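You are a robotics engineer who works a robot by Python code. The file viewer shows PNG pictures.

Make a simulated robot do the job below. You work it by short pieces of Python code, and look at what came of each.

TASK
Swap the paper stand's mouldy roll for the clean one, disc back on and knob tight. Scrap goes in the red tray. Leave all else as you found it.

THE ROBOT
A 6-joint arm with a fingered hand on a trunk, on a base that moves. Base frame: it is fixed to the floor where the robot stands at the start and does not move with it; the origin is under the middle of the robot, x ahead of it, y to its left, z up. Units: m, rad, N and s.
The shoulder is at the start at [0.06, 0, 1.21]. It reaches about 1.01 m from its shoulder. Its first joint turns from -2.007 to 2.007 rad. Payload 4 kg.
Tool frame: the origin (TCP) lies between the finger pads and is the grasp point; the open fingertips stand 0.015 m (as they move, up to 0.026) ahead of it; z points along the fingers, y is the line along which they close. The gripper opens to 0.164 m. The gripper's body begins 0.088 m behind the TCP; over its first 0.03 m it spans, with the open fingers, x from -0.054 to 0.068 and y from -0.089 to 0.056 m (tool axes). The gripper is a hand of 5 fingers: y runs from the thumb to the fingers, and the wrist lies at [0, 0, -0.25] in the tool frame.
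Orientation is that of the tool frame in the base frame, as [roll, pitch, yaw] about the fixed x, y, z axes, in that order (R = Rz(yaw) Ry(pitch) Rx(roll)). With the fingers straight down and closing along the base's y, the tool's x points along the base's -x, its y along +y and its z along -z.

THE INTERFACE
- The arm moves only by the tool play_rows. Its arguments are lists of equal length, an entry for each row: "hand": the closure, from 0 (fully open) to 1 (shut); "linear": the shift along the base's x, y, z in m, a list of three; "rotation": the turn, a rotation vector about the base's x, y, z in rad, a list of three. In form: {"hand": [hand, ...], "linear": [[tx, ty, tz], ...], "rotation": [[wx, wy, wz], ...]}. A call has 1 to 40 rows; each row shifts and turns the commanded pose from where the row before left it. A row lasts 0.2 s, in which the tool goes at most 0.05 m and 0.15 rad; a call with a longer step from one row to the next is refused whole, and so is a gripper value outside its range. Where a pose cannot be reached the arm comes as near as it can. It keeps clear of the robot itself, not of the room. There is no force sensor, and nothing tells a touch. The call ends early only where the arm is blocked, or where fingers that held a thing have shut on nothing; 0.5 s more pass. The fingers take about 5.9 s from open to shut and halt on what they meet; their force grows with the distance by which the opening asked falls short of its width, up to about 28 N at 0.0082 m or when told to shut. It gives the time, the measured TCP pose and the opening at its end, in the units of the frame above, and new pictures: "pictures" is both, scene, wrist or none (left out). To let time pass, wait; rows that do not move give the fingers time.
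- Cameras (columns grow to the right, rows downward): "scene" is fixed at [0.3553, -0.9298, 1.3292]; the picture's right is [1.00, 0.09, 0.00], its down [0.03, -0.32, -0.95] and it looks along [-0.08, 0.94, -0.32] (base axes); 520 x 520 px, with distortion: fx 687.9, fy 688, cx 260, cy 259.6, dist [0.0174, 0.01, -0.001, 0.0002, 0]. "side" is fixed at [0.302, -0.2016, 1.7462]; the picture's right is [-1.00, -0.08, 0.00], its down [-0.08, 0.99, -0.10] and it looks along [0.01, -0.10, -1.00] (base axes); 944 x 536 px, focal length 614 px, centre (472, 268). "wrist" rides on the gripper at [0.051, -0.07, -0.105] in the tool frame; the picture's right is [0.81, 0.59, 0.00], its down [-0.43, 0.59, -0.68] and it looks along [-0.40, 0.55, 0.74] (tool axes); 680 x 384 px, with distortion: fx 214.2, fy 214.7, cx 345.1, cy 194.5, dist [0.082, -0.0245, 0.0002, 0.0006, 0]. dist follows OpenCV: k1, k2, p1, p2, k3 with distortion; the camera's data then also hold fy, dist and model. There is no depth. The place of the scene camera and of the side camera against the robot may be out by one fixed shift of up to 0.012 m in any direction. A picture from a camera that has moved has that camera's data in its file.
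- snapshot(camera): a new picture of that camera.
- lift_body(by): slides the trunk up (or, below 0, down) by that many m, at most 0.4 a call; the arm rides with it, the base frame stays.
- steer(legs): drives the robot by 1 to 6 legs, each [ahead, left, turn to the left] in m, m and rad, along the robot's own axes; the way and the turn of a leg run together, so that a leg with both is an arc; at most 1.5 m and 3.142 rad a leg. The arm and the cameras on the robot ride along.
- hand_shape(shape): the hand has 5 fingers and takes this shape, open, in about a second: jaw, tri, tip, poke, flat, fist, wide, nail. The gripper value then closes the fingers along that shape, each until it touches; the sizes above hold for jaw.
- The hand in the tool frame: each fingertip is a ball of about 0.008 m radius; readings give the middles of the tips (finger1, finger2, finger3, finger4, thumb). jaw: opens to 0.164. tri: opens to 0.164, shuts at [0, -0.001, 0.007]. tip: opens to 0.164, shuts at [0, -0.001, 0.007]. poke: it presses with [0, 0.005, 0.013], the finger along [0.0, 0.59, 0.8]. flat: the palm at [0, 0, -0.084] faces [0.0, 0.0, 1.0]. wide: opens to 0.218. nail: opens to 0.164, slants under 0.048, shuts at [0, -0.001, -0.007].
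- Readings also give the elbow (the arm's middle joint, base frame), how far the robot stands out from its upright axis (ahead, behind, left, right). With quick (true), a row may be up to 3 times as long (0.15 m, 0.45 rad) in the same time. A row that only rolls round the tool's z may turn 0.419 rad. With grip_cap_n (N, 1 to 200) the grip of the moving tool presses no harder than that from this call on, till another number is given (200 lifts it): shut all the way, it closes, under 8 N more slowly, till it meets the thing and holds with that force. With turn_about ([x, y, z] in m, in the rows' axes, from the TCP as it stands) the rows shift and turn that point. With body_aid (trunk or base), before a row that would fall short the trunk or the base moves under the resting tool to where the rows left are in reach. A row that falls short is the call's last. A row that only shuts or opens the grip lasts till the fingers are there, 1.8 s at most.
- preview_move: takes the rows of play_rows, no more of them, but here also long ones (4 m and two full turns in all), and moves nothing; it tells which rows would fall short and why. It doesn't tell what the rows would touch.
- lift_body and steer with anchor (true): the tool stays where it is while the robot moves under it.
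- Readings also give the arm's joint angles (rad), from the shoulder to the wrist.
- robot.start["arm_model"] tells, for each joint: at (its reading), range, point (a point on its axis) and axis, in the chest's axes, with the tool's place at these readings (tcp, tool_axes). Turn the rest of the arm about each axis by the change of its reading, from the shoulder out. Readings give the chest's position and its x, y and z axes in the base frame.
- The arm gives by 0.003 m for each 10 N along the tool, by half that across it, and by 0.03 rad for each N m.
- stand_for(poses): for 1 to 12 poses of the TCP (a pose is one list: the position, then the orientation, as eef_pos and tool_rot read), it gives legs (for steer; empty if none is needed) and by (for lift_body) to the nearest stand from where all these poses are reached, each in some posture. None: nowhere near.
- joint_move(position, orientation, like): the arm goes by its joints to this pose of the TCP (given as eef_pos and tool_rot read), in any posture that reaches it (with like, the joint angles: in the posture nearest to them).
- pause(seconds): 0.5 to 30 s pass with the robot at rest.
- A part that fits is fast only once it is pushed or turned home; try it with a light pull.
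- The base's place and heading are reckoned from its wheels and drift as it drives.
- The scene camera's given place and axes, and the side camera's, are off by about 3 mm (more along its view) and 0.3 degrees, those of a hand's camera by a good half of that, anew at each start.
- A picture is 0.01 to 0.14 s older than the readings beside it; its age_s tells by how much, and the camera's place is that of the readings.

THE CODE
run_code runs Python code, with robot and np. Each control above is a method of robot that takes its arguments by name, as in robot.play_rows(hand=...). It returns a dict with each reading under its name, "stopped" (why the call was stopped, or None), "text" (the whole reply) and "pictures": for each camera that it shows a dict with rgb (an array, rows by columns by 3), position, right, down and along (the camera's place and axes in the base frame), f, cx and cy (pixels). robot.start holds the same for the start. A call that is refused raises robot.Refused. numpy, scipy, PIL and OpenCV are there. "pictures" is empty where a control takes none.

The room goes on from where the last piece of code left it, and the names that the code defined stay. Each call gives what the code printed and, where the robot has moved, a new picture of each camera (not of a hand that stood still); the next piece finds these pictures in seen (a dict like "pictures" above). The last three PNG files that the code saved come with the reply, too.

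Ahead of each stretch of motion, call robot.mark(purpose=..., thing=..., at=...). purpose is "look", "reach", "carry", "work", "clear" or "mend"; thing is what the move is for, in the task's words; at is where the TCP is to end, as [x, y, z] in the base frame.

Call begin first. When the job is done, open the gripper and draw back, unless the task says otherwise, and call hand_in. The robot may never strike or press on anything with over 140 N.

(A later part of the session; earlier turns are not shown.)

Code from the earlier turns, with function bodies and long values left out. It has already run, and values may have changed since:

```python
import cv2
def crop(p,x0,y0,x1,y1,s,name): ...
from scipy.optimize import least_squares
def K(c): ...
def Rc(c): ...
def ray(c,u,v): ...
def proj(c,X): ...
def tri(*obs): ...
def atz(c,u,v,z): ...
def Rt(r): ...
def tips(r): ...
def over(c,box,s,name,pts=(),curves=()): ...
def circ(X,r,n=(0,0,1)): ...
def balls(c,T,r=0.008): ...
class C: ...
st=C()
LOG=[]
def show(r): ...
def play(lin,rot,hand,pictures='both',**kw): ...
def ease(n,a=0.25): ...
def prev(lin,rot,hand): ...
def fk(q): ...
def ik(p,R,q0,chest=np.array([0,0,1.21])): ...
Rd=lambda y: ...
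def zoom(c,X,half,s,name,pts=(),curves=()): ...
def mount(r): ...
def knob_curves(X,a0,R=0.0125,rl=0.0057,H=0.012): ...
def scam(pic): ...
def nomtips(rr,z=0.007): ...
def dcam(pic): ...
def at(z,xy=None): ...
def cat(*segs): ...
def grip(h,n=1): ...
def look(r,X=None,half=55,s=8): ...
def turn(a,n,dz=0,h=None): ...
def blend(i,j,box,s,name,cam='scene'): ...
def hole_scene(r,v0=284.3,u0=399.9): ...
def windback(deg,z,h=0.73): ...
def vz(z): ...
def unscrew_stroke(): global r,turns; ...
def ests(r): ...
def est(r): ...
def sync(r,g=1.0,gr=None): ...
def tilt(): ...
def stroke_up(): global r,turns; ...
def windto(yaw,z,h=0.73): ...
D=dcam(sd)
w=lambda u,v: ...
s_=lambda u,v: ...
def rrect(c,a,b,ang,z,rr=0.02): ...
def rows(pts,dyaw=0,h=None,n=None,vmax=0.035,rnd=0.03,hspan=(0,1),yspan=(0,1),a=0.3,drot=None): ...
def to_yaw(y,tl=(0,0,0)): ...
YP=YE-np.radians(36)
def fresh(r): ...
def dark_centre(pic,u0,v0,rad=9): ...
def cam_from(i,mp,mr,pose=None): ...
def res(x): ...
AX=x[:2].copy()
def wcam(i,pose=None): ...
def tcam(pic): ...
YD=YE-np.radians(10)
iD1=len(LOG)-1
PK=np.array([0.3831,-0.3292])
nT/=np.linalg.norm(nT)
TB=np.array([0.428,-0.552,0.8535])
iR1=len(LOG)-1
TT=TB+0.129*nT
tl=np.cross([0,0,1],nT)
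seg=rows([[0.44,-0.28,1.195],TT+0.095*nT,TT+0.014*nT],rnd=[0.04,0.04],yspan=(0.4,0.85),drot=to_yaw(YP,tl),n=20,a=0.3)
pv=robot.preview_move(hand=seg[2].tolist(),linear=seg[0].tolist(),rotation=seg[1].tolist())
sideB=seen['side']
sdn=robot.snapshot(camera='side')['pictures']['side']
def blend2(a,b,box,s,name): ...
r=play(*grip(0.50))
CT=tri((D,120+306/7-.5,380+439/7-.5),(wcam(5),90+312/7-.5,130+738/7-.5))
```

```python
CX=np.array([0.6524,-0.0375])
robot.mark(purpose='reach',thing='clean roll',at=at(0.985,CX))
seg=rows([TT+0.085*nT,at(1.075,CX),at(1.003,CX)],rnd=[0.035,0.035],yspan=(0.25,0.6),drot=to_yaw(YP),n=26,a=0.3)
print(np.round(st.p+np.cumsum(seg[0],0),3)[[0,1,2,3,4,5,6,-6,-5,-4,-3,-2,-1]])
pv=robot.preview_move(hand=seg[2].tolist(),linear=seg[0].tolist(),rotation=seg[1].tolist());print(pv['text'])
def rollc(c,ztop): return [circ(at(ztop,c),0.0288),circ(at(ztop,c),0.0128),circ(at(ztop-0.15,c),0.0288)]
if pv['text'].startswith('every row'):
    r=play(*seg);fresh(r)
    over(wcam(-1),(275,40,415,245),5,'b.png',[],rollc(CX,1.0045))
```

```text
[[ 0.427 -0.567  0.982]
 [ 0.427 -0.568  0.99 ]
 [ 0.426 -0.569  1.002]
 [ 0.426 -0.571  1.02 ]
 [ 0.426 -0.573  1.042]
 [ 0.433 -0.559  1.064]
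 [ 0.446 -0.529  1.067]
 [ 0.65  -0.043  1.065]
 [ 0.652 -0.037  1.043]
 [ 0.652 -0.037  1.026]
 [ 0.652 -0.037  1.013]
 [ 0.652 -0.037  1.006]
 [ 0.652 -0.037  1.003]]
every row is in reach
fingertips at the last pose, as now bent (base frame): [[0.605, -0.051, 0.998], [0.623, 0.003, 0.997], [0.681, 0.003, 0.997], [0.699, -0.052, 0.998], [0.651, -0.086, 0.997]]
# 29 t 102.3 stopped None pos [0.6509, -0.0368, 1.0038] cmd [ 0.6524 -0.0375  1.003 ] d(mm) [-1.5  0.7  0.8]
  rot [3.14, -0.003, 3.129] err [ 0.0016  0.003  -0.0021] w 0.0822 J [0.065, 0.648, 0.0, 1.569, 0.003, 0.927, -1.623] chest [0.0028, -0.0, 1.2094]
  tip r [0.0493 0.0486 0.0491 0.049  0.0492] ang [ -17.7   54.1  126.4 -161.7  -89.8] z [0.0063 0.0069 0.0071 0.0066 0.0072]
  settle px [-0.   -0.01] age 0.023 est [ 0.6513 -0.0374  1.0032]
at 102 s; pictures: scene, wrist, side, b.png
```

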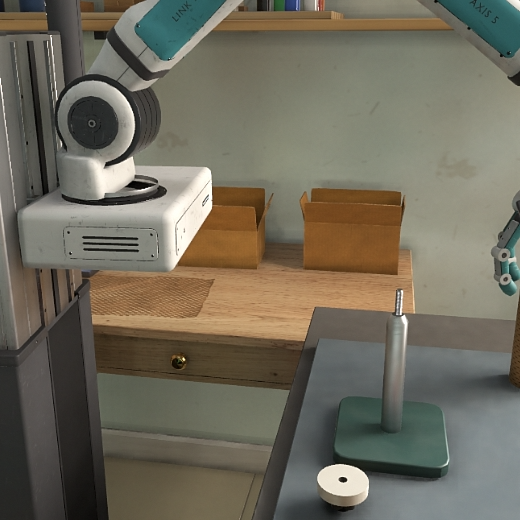

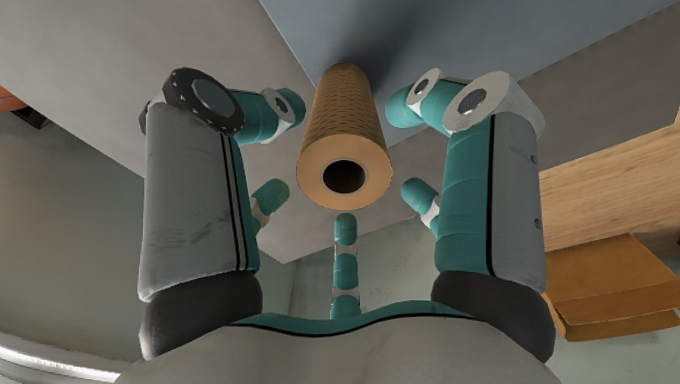

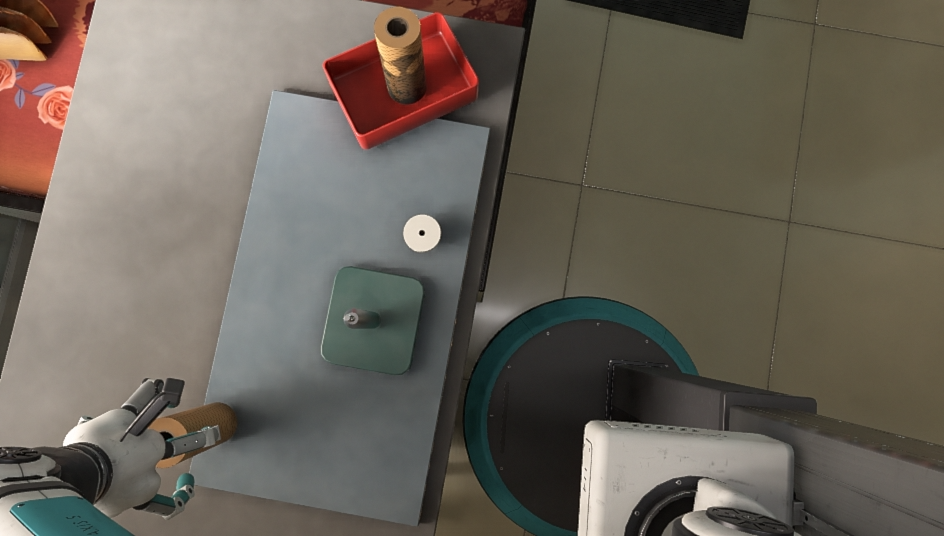

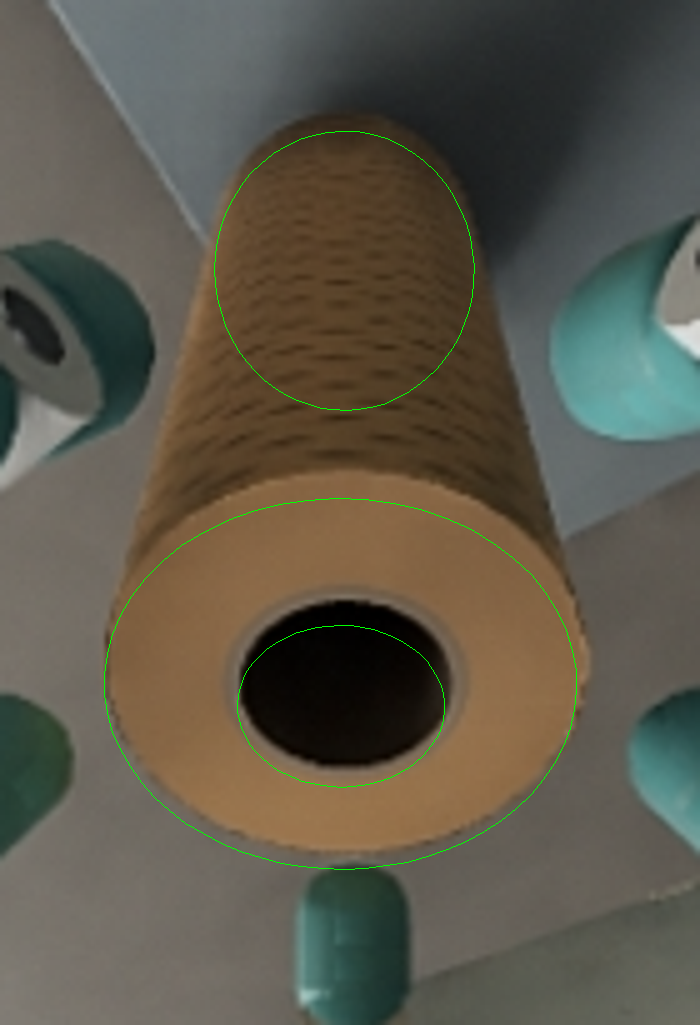

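```python
def ext(c,C_): uv=proj(c,C_);return np.array([uv[:,0].min(),uv[:,0].max(),uv[:,1].min(),uv[:,1].max()])
def cc(e,x0=275,y0=40,s=5): return np.array(e)/s+[x0-.5,x0-.5,y0-.5,y0-.5]
W=wcam(-1)
def f(x):
    c=rollc(x[:2],x[2]);return np.r_[ext(W,circ(x[:3],x[3]))-cc([107,591,469,851]),ext(W,circ(x[:3],x[4]))-cc([240,452,600,768]),ext(W,circ(x[:3]-[0,0,0.15],x[3]))[2]-cc([0,0,113,0])[2],(x[2]-1.0045)*500]
s=least_squares(f,[*CX,1.0045,0.029,0.013],x_scale=1e-3);print(s.x,s.fun)
CX2=s.x[:2]+0.6*(st.p-est(r)[0])[:2];print(CX2)
r=play(*cat(rows([at(0.9850,CX2)],h=0.55,n=4),grip(0.55),grip(0.80,2)));fresh(r);iC0=len(LOG)-1
blend(iR1,-1,(275,40,415,245),5,'a.png','wrist')
```

```text
[ 0.6499 -0.0395  1.0042  0.0289  0.0129] [ 0.0005 -0.6097 -0.2101  0.3776  0.3175  0.3038  0.0388  0.0714 -0.2409
 -0.1716]
[ 0.6506 -0.0396]
# 30 t 104.7 stopped None pos [0.6503, -0.0385, 0.9846] cmd [ 0.6506 -0.0396  0.985 ] d(mm) [-0.3  1.1 -0.4]
  rot [3.14, -0.004, 3.129] err [ 0.0016  0.004  -0.0021] w 0.0515 J [0.068, 0.675, 0.0, 1.576, 0.002, 0.892, -1.628] chest [0.003, 0.0001, 1.2094]
  tip r [0.0339 0.0343 0.0336 0.0335 0.0332] ang [ -18.8   52.1  125.7 -162.3  -89.8] z [0.0056 0.0057 0.0064 0.0056 0.0058]
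  settle px [-0.01 -0.  ] age 0.015 est [ 0.6507 -0.0397  0.9849]
at 105 s; pictures: scene, wrist, side, a.png
```

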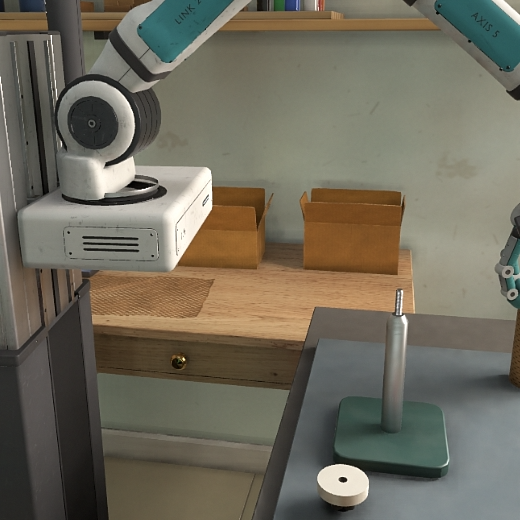

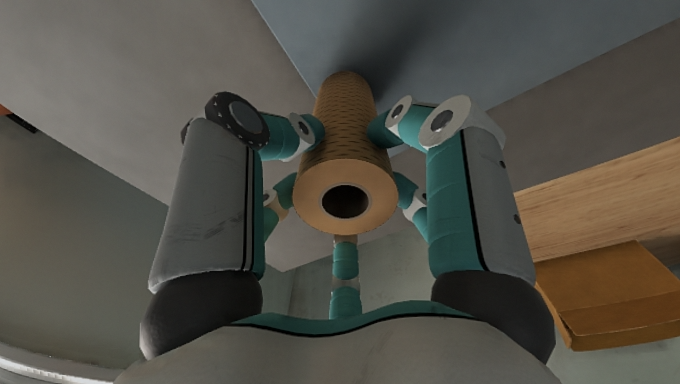

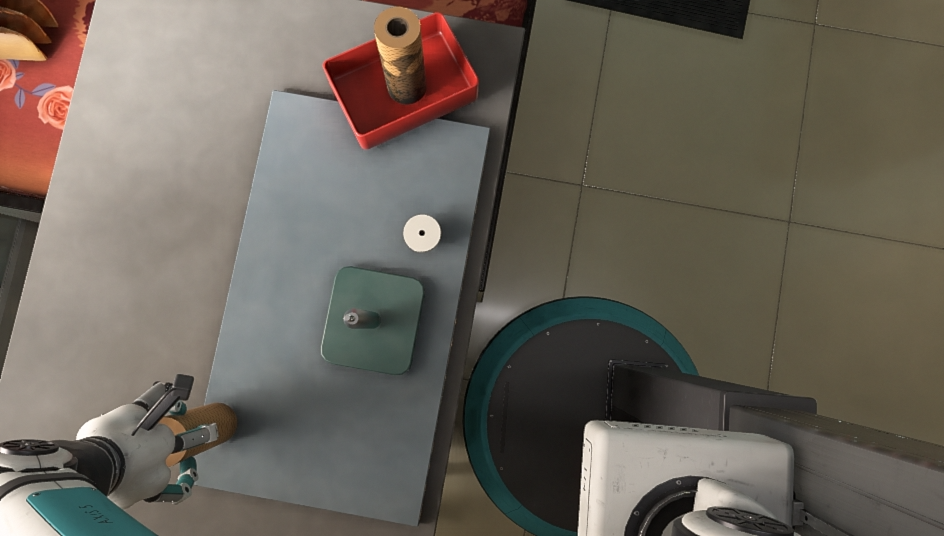

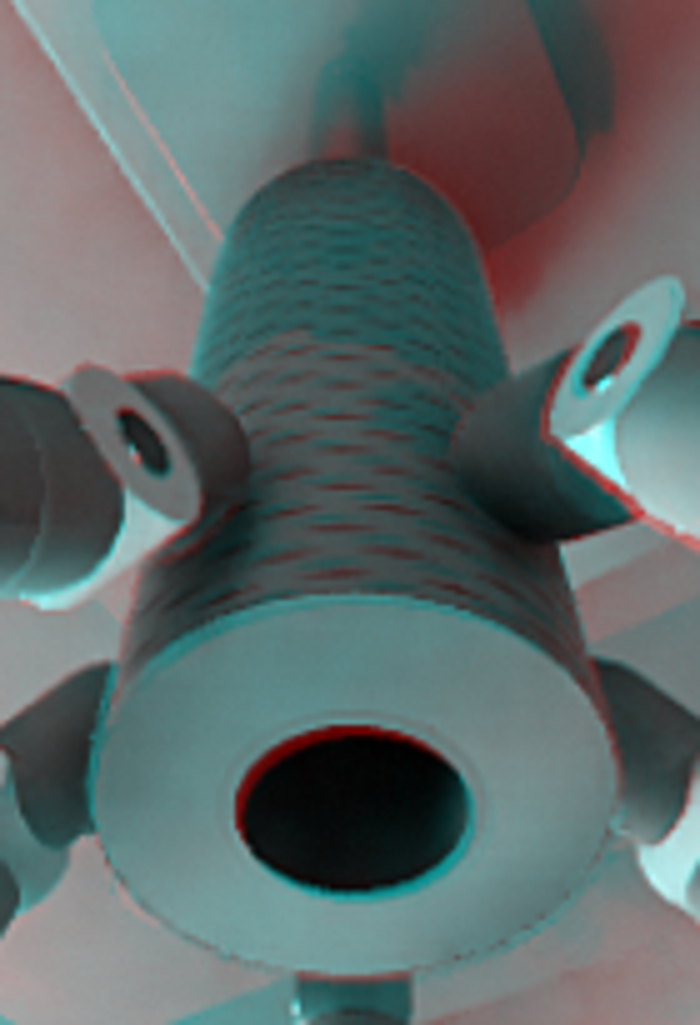

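```python
robot.mark(purpose='carry',thing='clean roll',at=at(0.999))
seg=rows([at(1.07,CX2),[0.53,-0.134,1.205],at(1.205),at(1.19)],rnd=[0.05,0.05,0.012],n=19,a=0.3)
print(np.round(st.p+np.cumsum(seg[0],0),3)[-9:])
pv=robot.preview_move(hand=seg[2].tolist(),linear=seg[0].tolist(),rotation=seg[1].tolist());print(pv['text'])
if pv['text'].startswith('every row'):
    r=play(*seg);fresh(r);iC1=len(LOG)-1
    cs=rollc(AX,1.19+0.0205)+[circ(at(1.0477),0.003)]
    over(scam(r['pictures']['scene']),(350,120,460,330),5,'a.png',[],cs)
    over(wcam(-1),(275,40,415,245),5,'b.png',[],cs)
```

```text
[[ 0.552 -0.117  1.18 ]
 [ 0.531 -0.133  1.195]
 [ 0.509 -0.151  1.204]
 [ 0.486 -0.169  1.205]
 [ 0.467 -0.183  1.205]
 [ 0.452 -0.195  1.205]
 [ 0.443 -0.202  1.201]
 [ 0.443 -0.202  1.193]
 [ 0.443 -0.202  1.19 ]]
every row is in reach
fingertips at the last pose, as now bent (base frame): [[0.41, -0.211, 1.185], [0.423, -0.174, 1.185], [0.462, -0.175, 1.185], [0.474, -0.212, 1.185], [0.442, -0.234, 1.185]]
# 31 t 108.8 stopped None pos [0.4417, -0.2019, 1.192] cmd [ 0.4431 -0.2021  1.19  ] d(mm) [-1.4  0.2  2. ]
  rot [3.14, -0.003, 3.129] err [ 0.0016  0.003  -0.0021] w 0.0516 J [0.489, 0.014, 0.0, 1.951, 0.002, 1.178, -2.047] chest [0.0016, -0.0, 1.2089]
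  tip r [0.0339 0.0328 0.0338 0.0335 0.0332] ang [ -18.8   54.8  126.2 -162.3  -89.8] z [0.0056 0.0056 0.0057 0.0056 0.0058]
  settle px [-0.01 -0.  ] age 0.031 est [ 0.4428 -0.2028  1.1908]
at 109 s; pictures: scene, wrist, side, a.png, b.png
```

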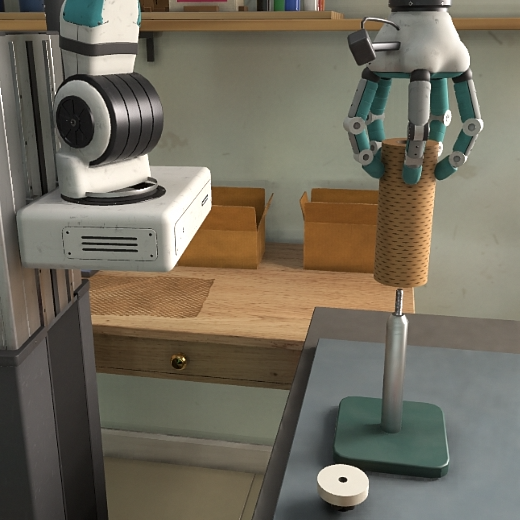

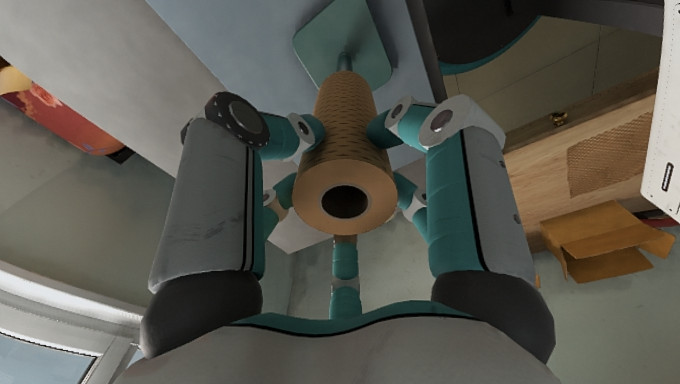

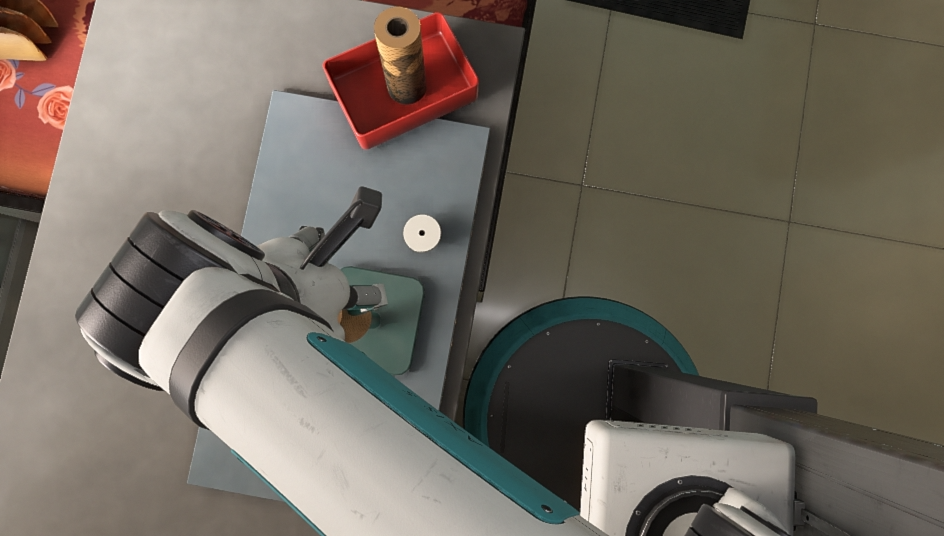

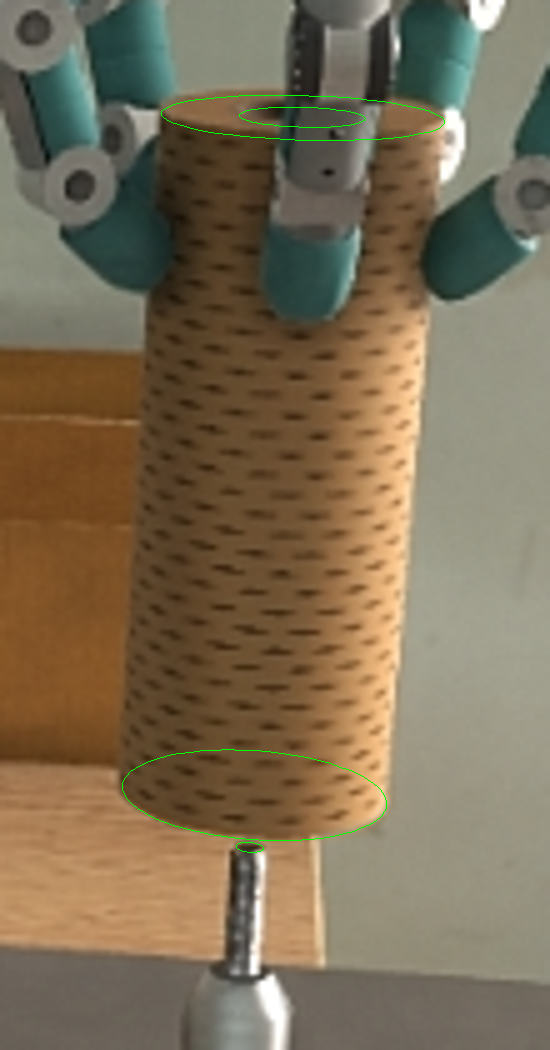

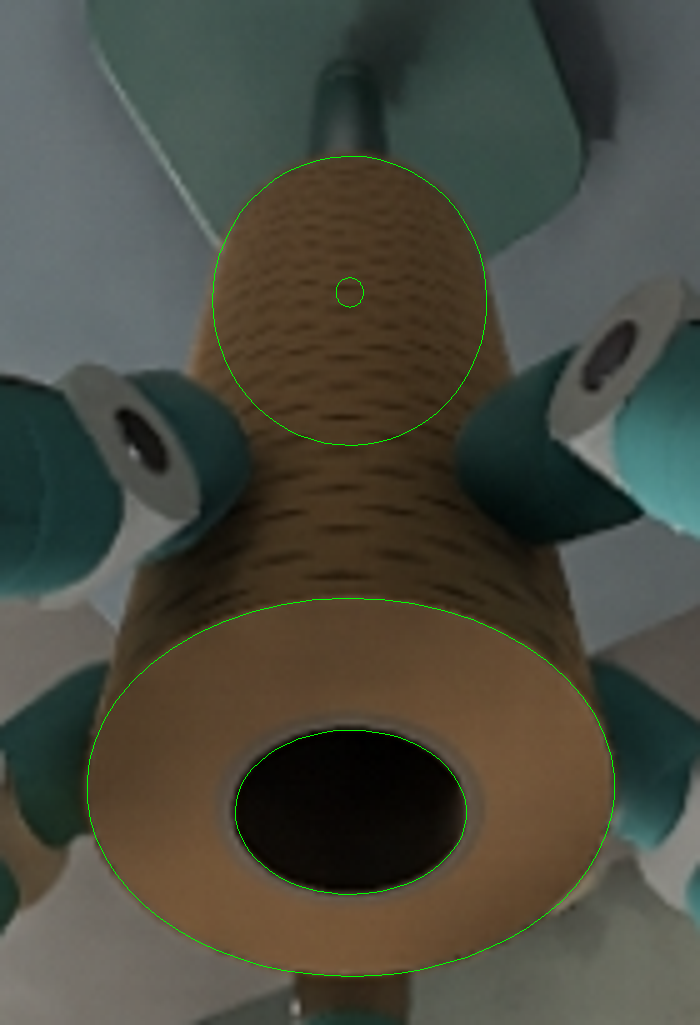

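```python
r=play(*rows([at(1.12)],n=9,a=0.2))
d=est(r)[0]-st.p
sh=cv2.phaseCorrelate(LOG[iC1]['r']['pictures']['wrist']['rgb'].mean(2)[165:230,310:380],r['pictures']['wrist']['rgb'].mean(2)[165:230,310:380])[0];print(d,sh)
if not r['stopped'] and np.abs(d).max()<0.002 and np.abs(sh).max()<1.5:
    r=play(*rows([at(0.9990)],n=12,a=0.35))
fresh(r)
cs=rollc(AX,1.020)+[circ(at(1.0477),0.003)]
over(scam(r['pictures']['scene']),(340,260,460,460),5,'a.png',[],cs)
over(wcam(-1),(275,40,415,260),5,'b.png',[],cs)
```

```text
# 32 t 111.0 stopped None pos [0.4425, -0.2016, 1.1207] cmd [ 0.4431 -0.2021  1.12  ] d(mm) [-0.6  0.5  0.7]
  rot [3.14, -0.003, 3.129] err [ 0.0016  0.003  -0.0021] w 0.0516 J [0.487, 0.093, 0.0, 2.051, 0.002, 1.0, -2.046] chest [0.0017, -0.0001, 1.2089]
  tip r [0.0339 0.0328 0.0338 0.0335 0.0332] ang [ -18.8   54.8  126.2 -162.3  -89.8] z [0.0056 0.0056 0.0057 0.0056 0.0058]
[ 0.0002  0.0001 -0.0002] (0.03655494730748643, -0.030016883846272435)
# 33 t 114.6 stopped None pos [0.4409, -0.2004, 1.0017] cmd [ 0.4431 -0.2021  0.999 ] d(mm) [-2.2  1.7  2.7]
  rot [3.14, -0.003, 3.129] err [ 0.0016  0.003  -0.0021] w 0.0534 J [0.487, 0.298, 0.0, 2.143, 0.002, 0.703, -2.046] chest [0.0018, -0.0002, 1.2089]
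  tip r [0.0339 0.0328 0.033  0.0335 0.0332] ang [ -18.8   54.8  125.5 -162.3  -89.8] z [0.0056 0.0056 0.0059 0.0056 0.0058]
  settle px [-0.01  0.01] age 0.036 est [ 0.4427 -0.2017  1.0006]
at 115 s; pictures: scene, wrist, side, a.png, b.png
```

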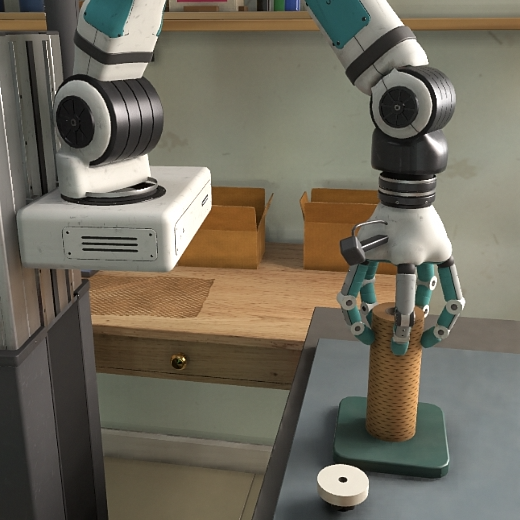

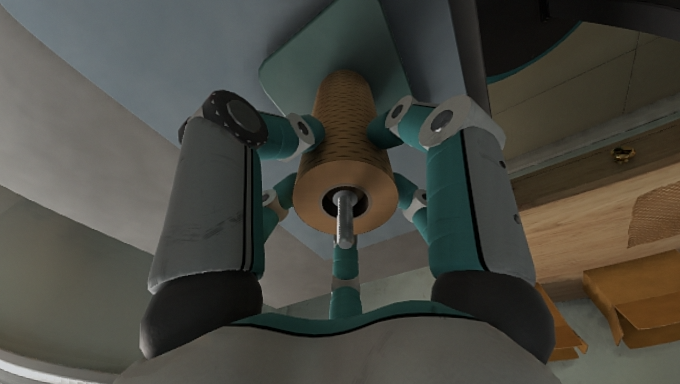

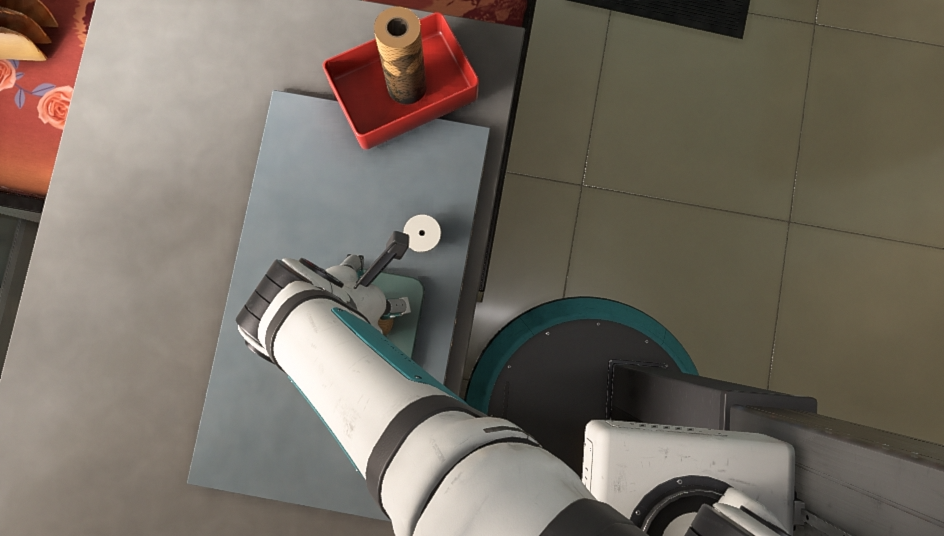

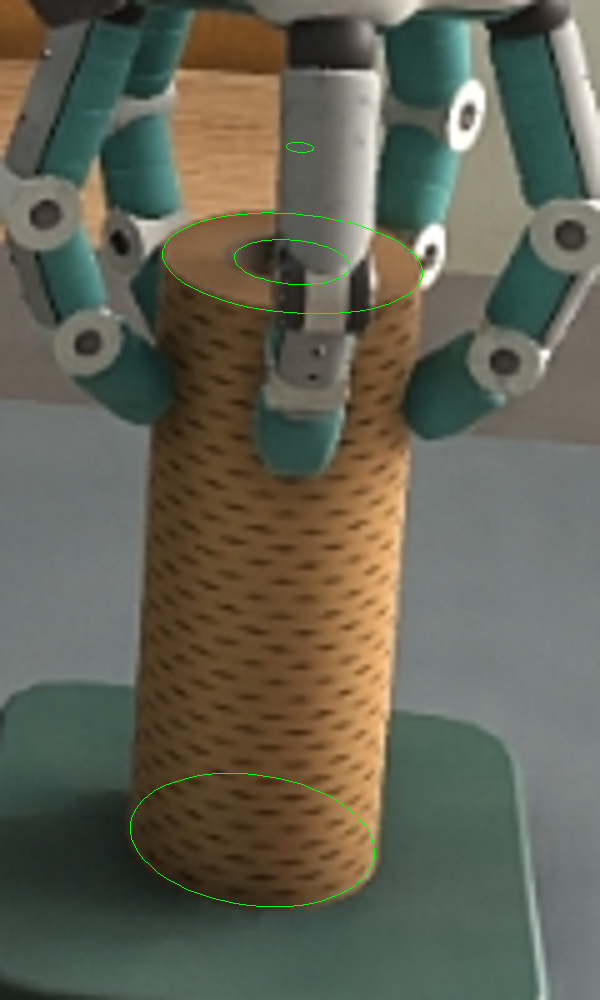

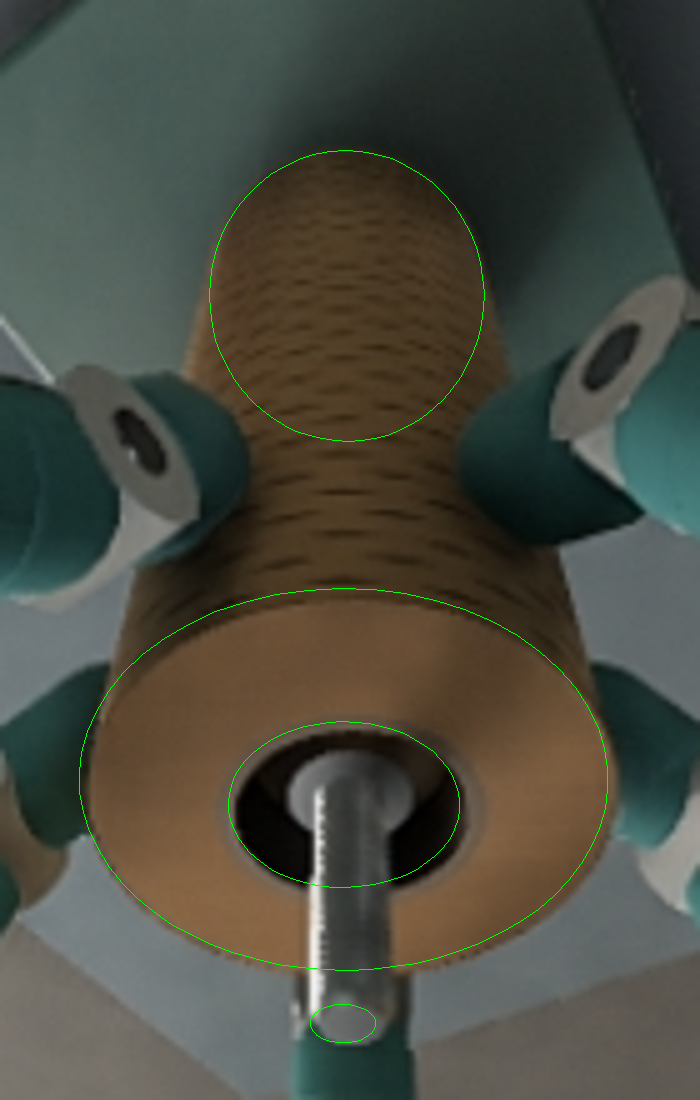

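```python
robot.mark(purpose='clear',thing='clean roll',at=at(0.999))
r=play(*grip(0.52))
robot.mark(purpose='reach',thing='disc',at=at(0.8862,PK))
PD2=np.array([0.3831,-0.3293])
seg=rows([at(1.095),at(1.085,PD2),at(0.8862,PD2)],rnd=[0.025,0.06],h=0.57,hspan=(0.4,0.8),yspan=(0.25,0.8),drot=to_yaw(YD),n=21)
r=play(*seg);fresh(r)
look(r,at(0.885,PK),half=45,s=10)
u,v,rr=dark_centre(r['pictures']['wrist'],345,181);X=atz(tcam(r['pictures']['wrist']),u,v,-0.0003);print(u,v,rr,X,st.R.apply(X))
```

```text
# 34 t 116.1 stopped None pos [0.4418, -0.2012, 0.9995] cmd [ 0.4431 -0.2021  0.999 ] d(mm) [-1.3  0.9  0.5]
  rot [3.14, -0.004, 3.129] err [ 0.0016  0.004  -0.0021] w 0.0788 J [0.487, 0.3, 0.0, 2.142, 0.002, 0.702, -2.046] chest [0.0018, -0.0002, 1.2089]
  tip r [0.047  0.0474 0.0471 0.0474 0.0474] ang [ -17.7   53.5  126.3 -161.9  -90.1] z [0.0062 0.0062 0.0056 0.0059 0.0068]
# 35 t 120.8 stopped None pos [0.3825, -0.3298, 0.8885] cmd [ 0.3831 -0.3293  0.8862] d(mm) [-0.6 -0.5  2.3]
  rot [3.14, -0.005, -2.7] err [-0.0007  0.0052 -0.0017] w 0.0711 J [0.796, 0.613, 0.0, 2.035, -0.005, 0.496, -2.801] chest [0.0009, -0.0009, 1.2091]
  tip r [0.0443 0.0427 0.0437 0.0438 0.0434] ang [ -18.8   54.5  124.9 -162.5  -89.3] z [0.0056 0.0064 0.0059 0.0069 0.007 ]
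  settle px [-0.    0.01] age 0.043 est [ 0.3835 -0.3301  0.8874]
a.png origin (np.int64(298), np.int64(435)) scale 10
345.3981397630368 181.2049467964682 6.249388341789502 [ 0.      0.0011 -0.0003] [-0.0005  0.001   0.0003]
at 121 s; pictures: scene, wrist, side, a.png, b.png
```

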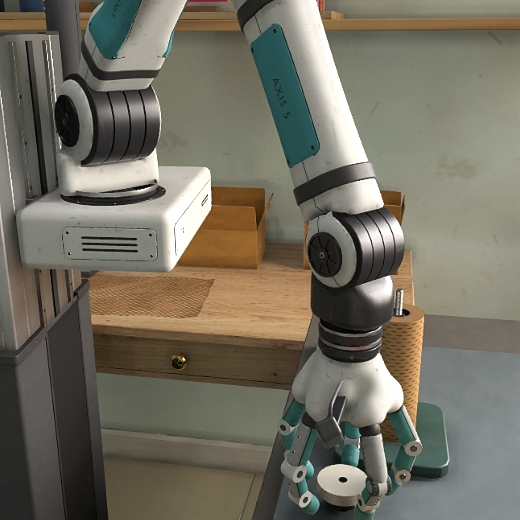

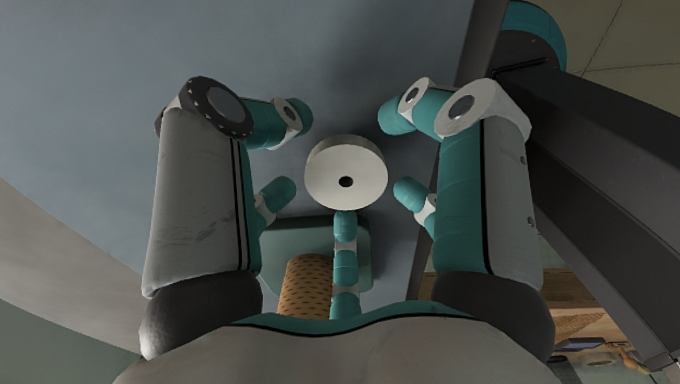

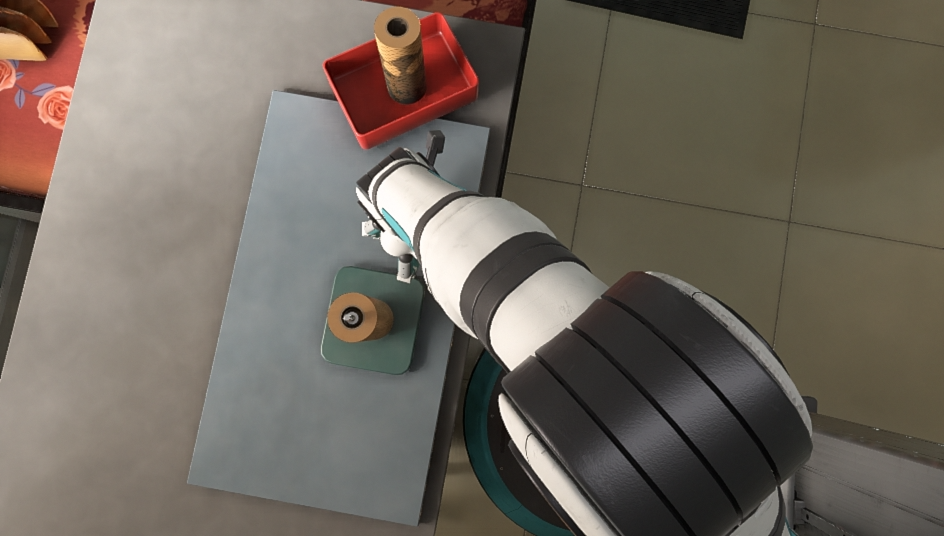

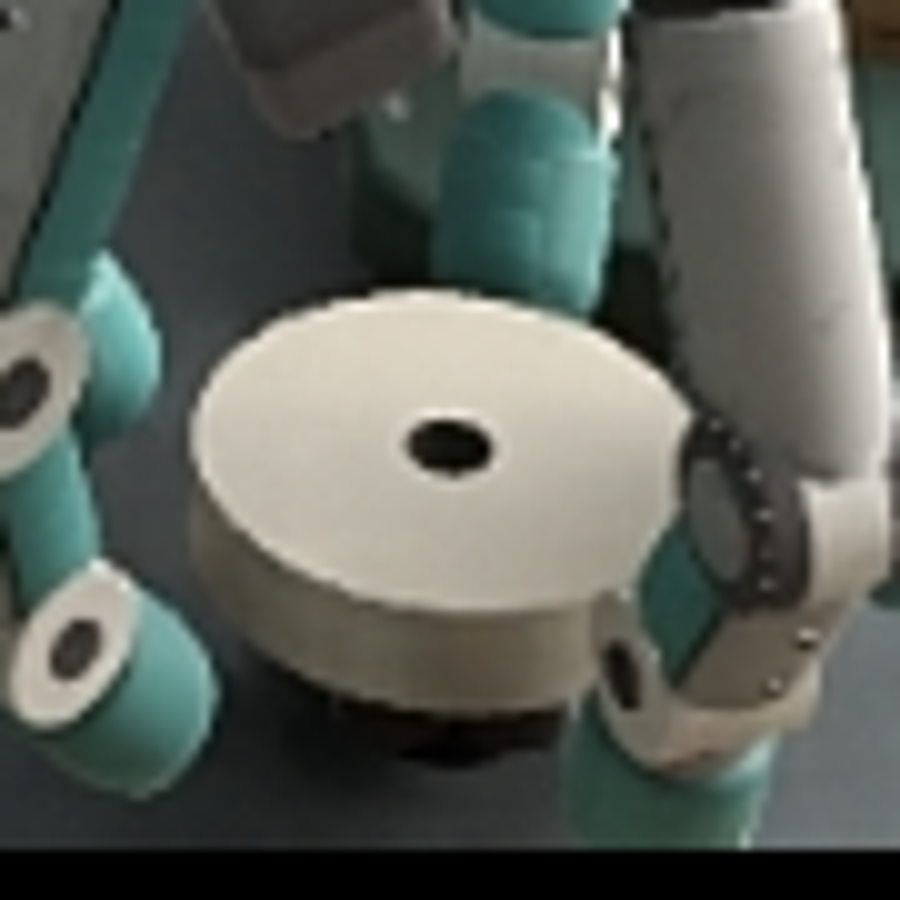

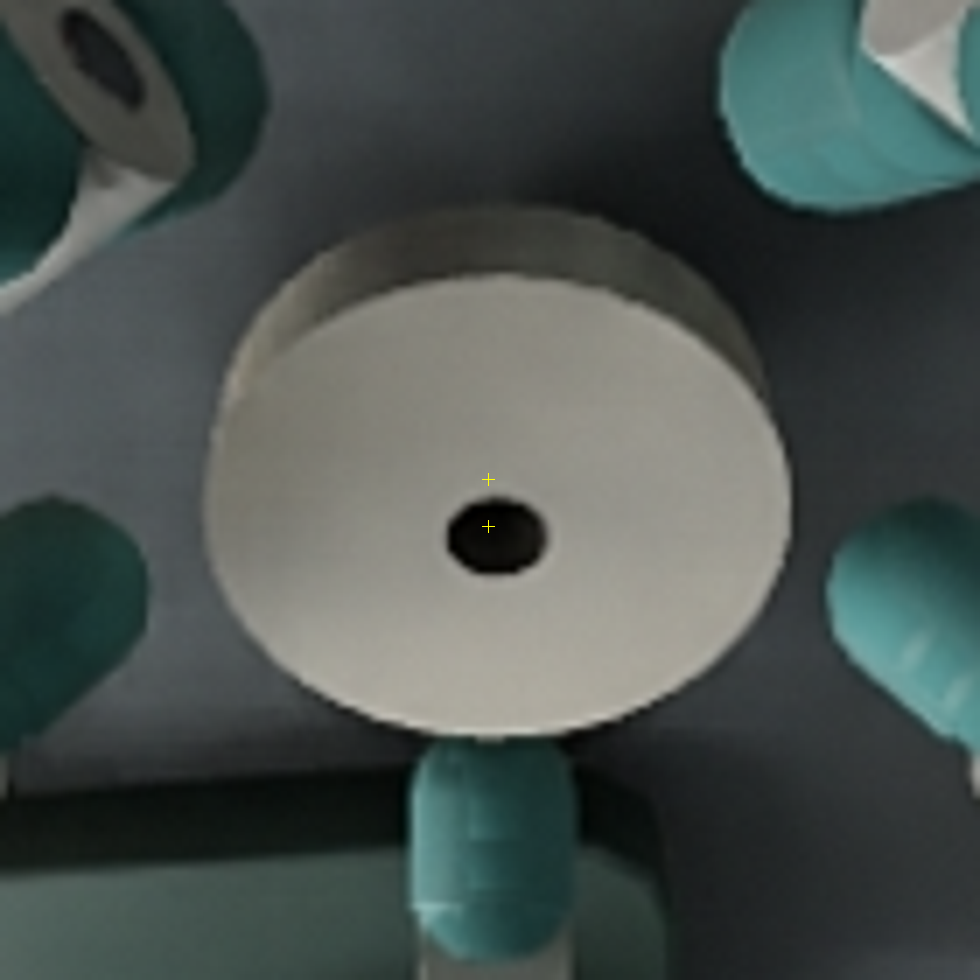

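```python
r=play(*cat((np.array([[-0.0003,0.0005,-0.0008]]),np.zeros((1,3)),np.array([0.60])),grip(0.85,2)));fresh(r)
look(r,at(0.885,PK),half=45,s=10)
blend(iD1,-1,(275,105,415,245),7,'c.png','wrist')
```

```text
# 36 t 122.6 stopped None pos [0.3821, -0.3288, 0.8871] cmd [ 0.3828 -0.3288  0.8854] d(mm) [-0.7  0.   1.7]
  rot [3.14, -0.005, -2.7] err [-0.0007  0.0052 -0.0017] w 0.0427 J [0.794, 0.614, 0.0, 2.037, -0.005, 0.492, -2.801] chest [0.0009, -0.0009, 1.2091]
  tip r [0.0293 0.0319 0.0305 0.03   0.0283] ang [ -17.1   52.8  124.8 -165.3  -91.8] z [0.0066 0.0059 0.0075 0.0069 0.0068]
  settle px [ 0.03 -0.01] age 0.016 est [ 0.383  -0.3293  0.8862]
a.png origin (np.int64(298), np.int64(435)) scale 10
at 123 s; pictures: scene, wrist, side, a.png, b.png, c.png
```

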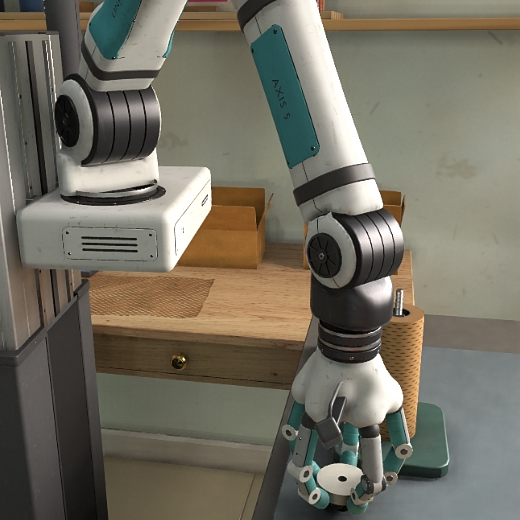

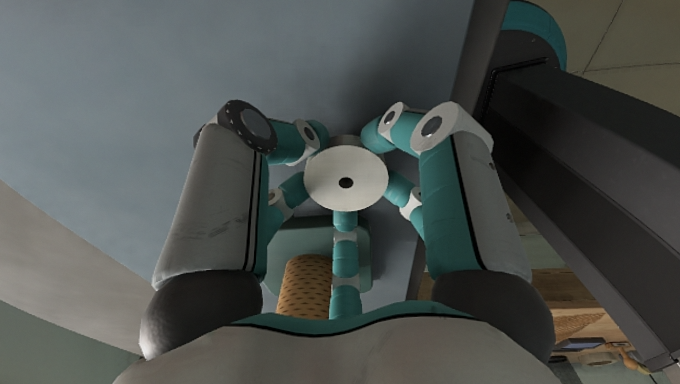

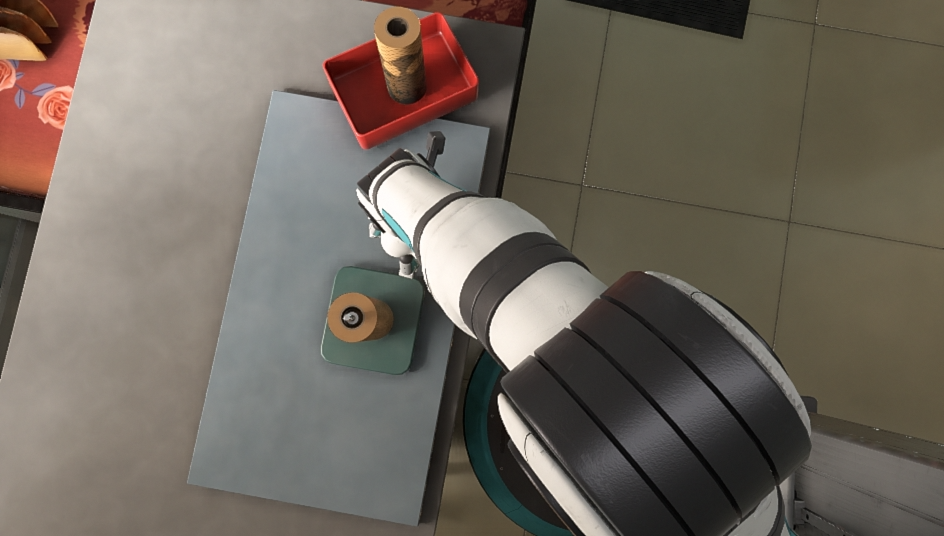

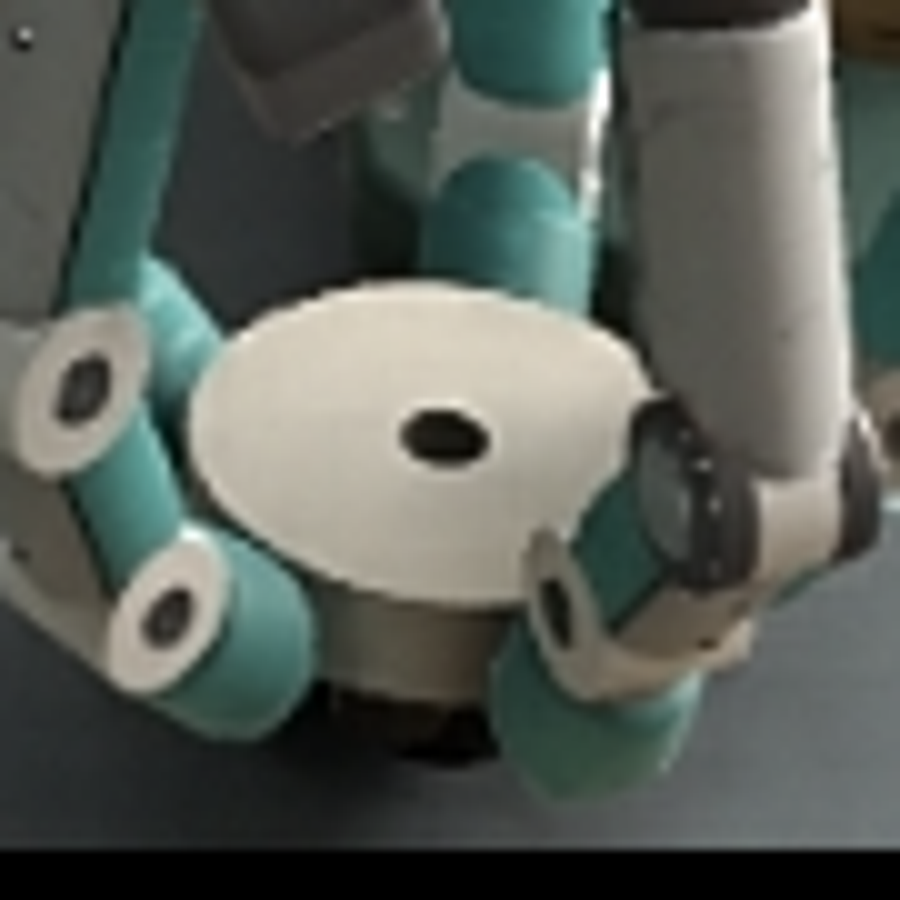

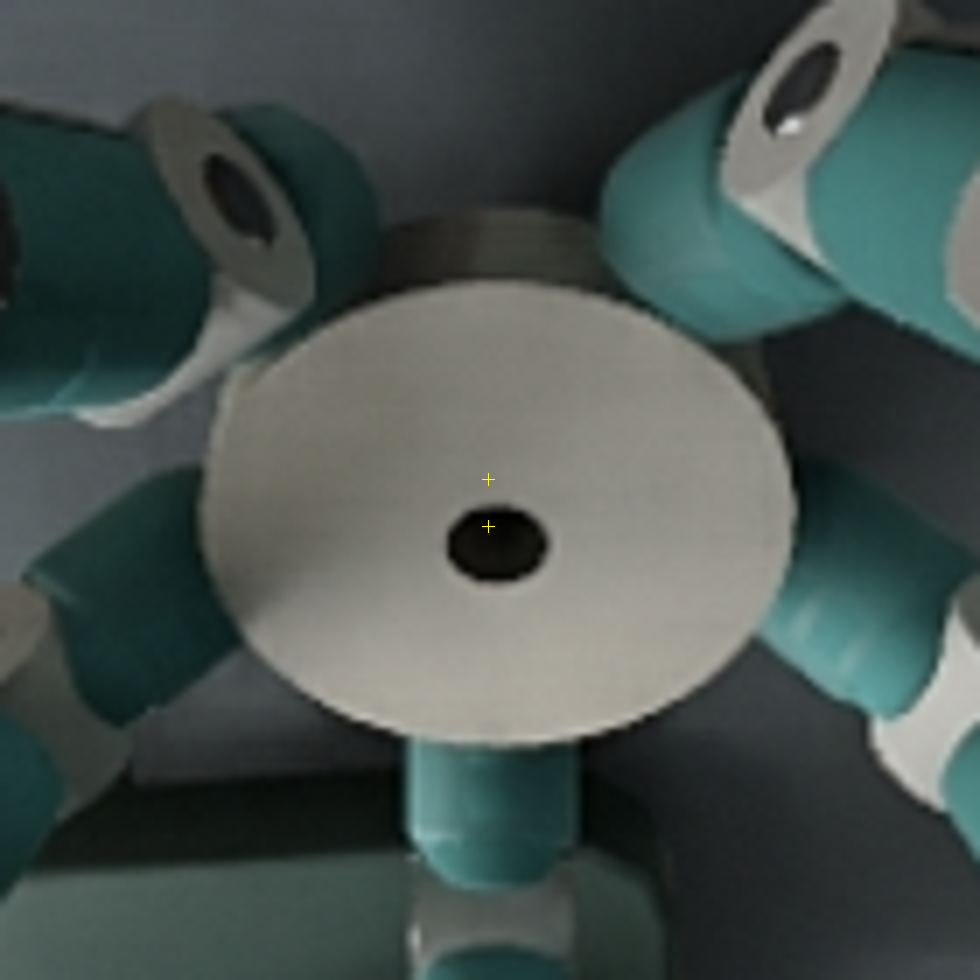

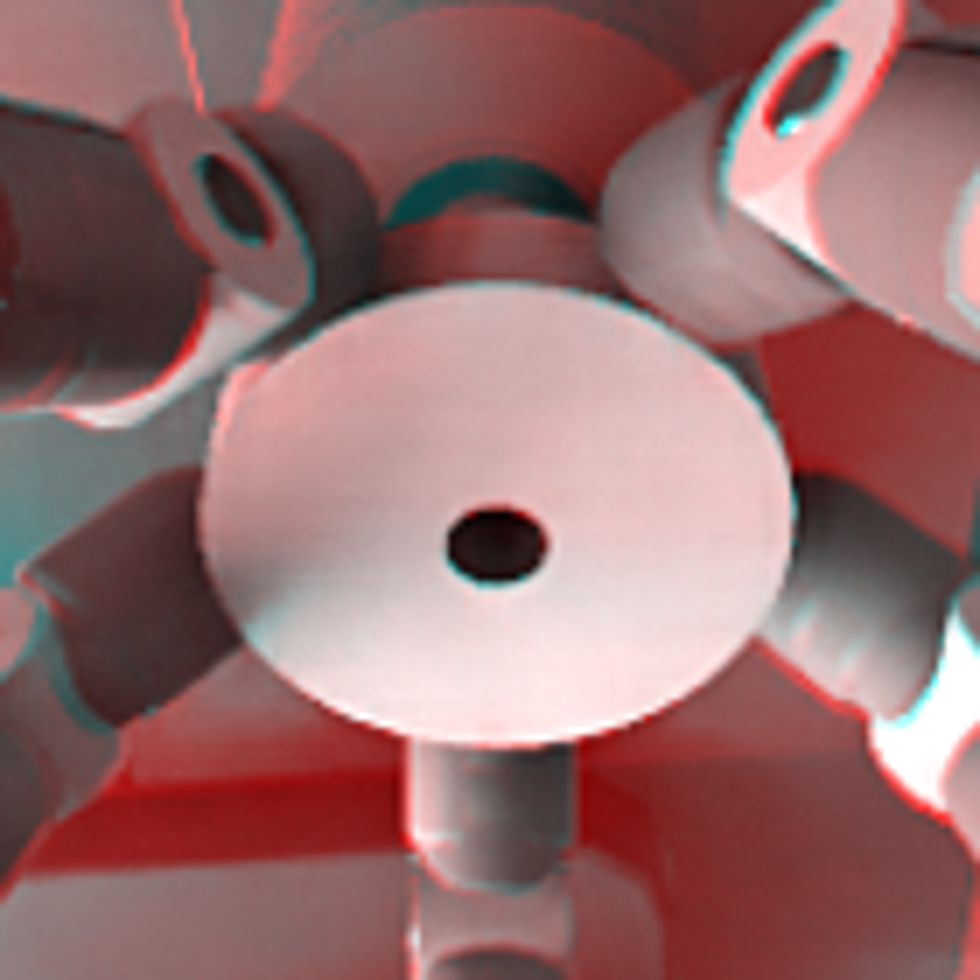

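```python
robot.mark(purpose='carry',thing='disc',at=at(1.034))
r=play(*rows([at(1.082,st.p[:2]),at(1.090),at(1.0675)],rnd=[0.05,0.015],n=20,a=0.35));fresh(r)
blend(iD1,-1,(355,235,445,335),9,'a.png')
blend(iD1,-1,(265,0,425,220),5,'b.png','wrist')
```

```text
# 37 t 126.9 stopped None pos [0.4429, -0.2011, 1.0686] cmd [ 0.4431 -0.2021  1.0675] d(mm) [-0.2  1.   1.1]
  rot [-3.141, -0.001, -2.698] err [-0.001   0.0006  0.0003] w 0.0429 J [0.485, 0.168, 0.0, 2.107, 0.0, 0.866, -2.498] chest [0.0006, 0.0005, 1.21]
  tip r [0.0293 0.0309 0.0305 0.0308 0.0283] ang [ -17.1   54.2  124.8 -163.   -91.8] z [0.0066 0.0058 0.0075 0.0072 0.0068]
  settle px [-0.01  0.02] age 0.032 est [ 0.4436 -0.2017  1.0677]
at 127 s; pictures: scene, wrist, side, a.png, b.png
```

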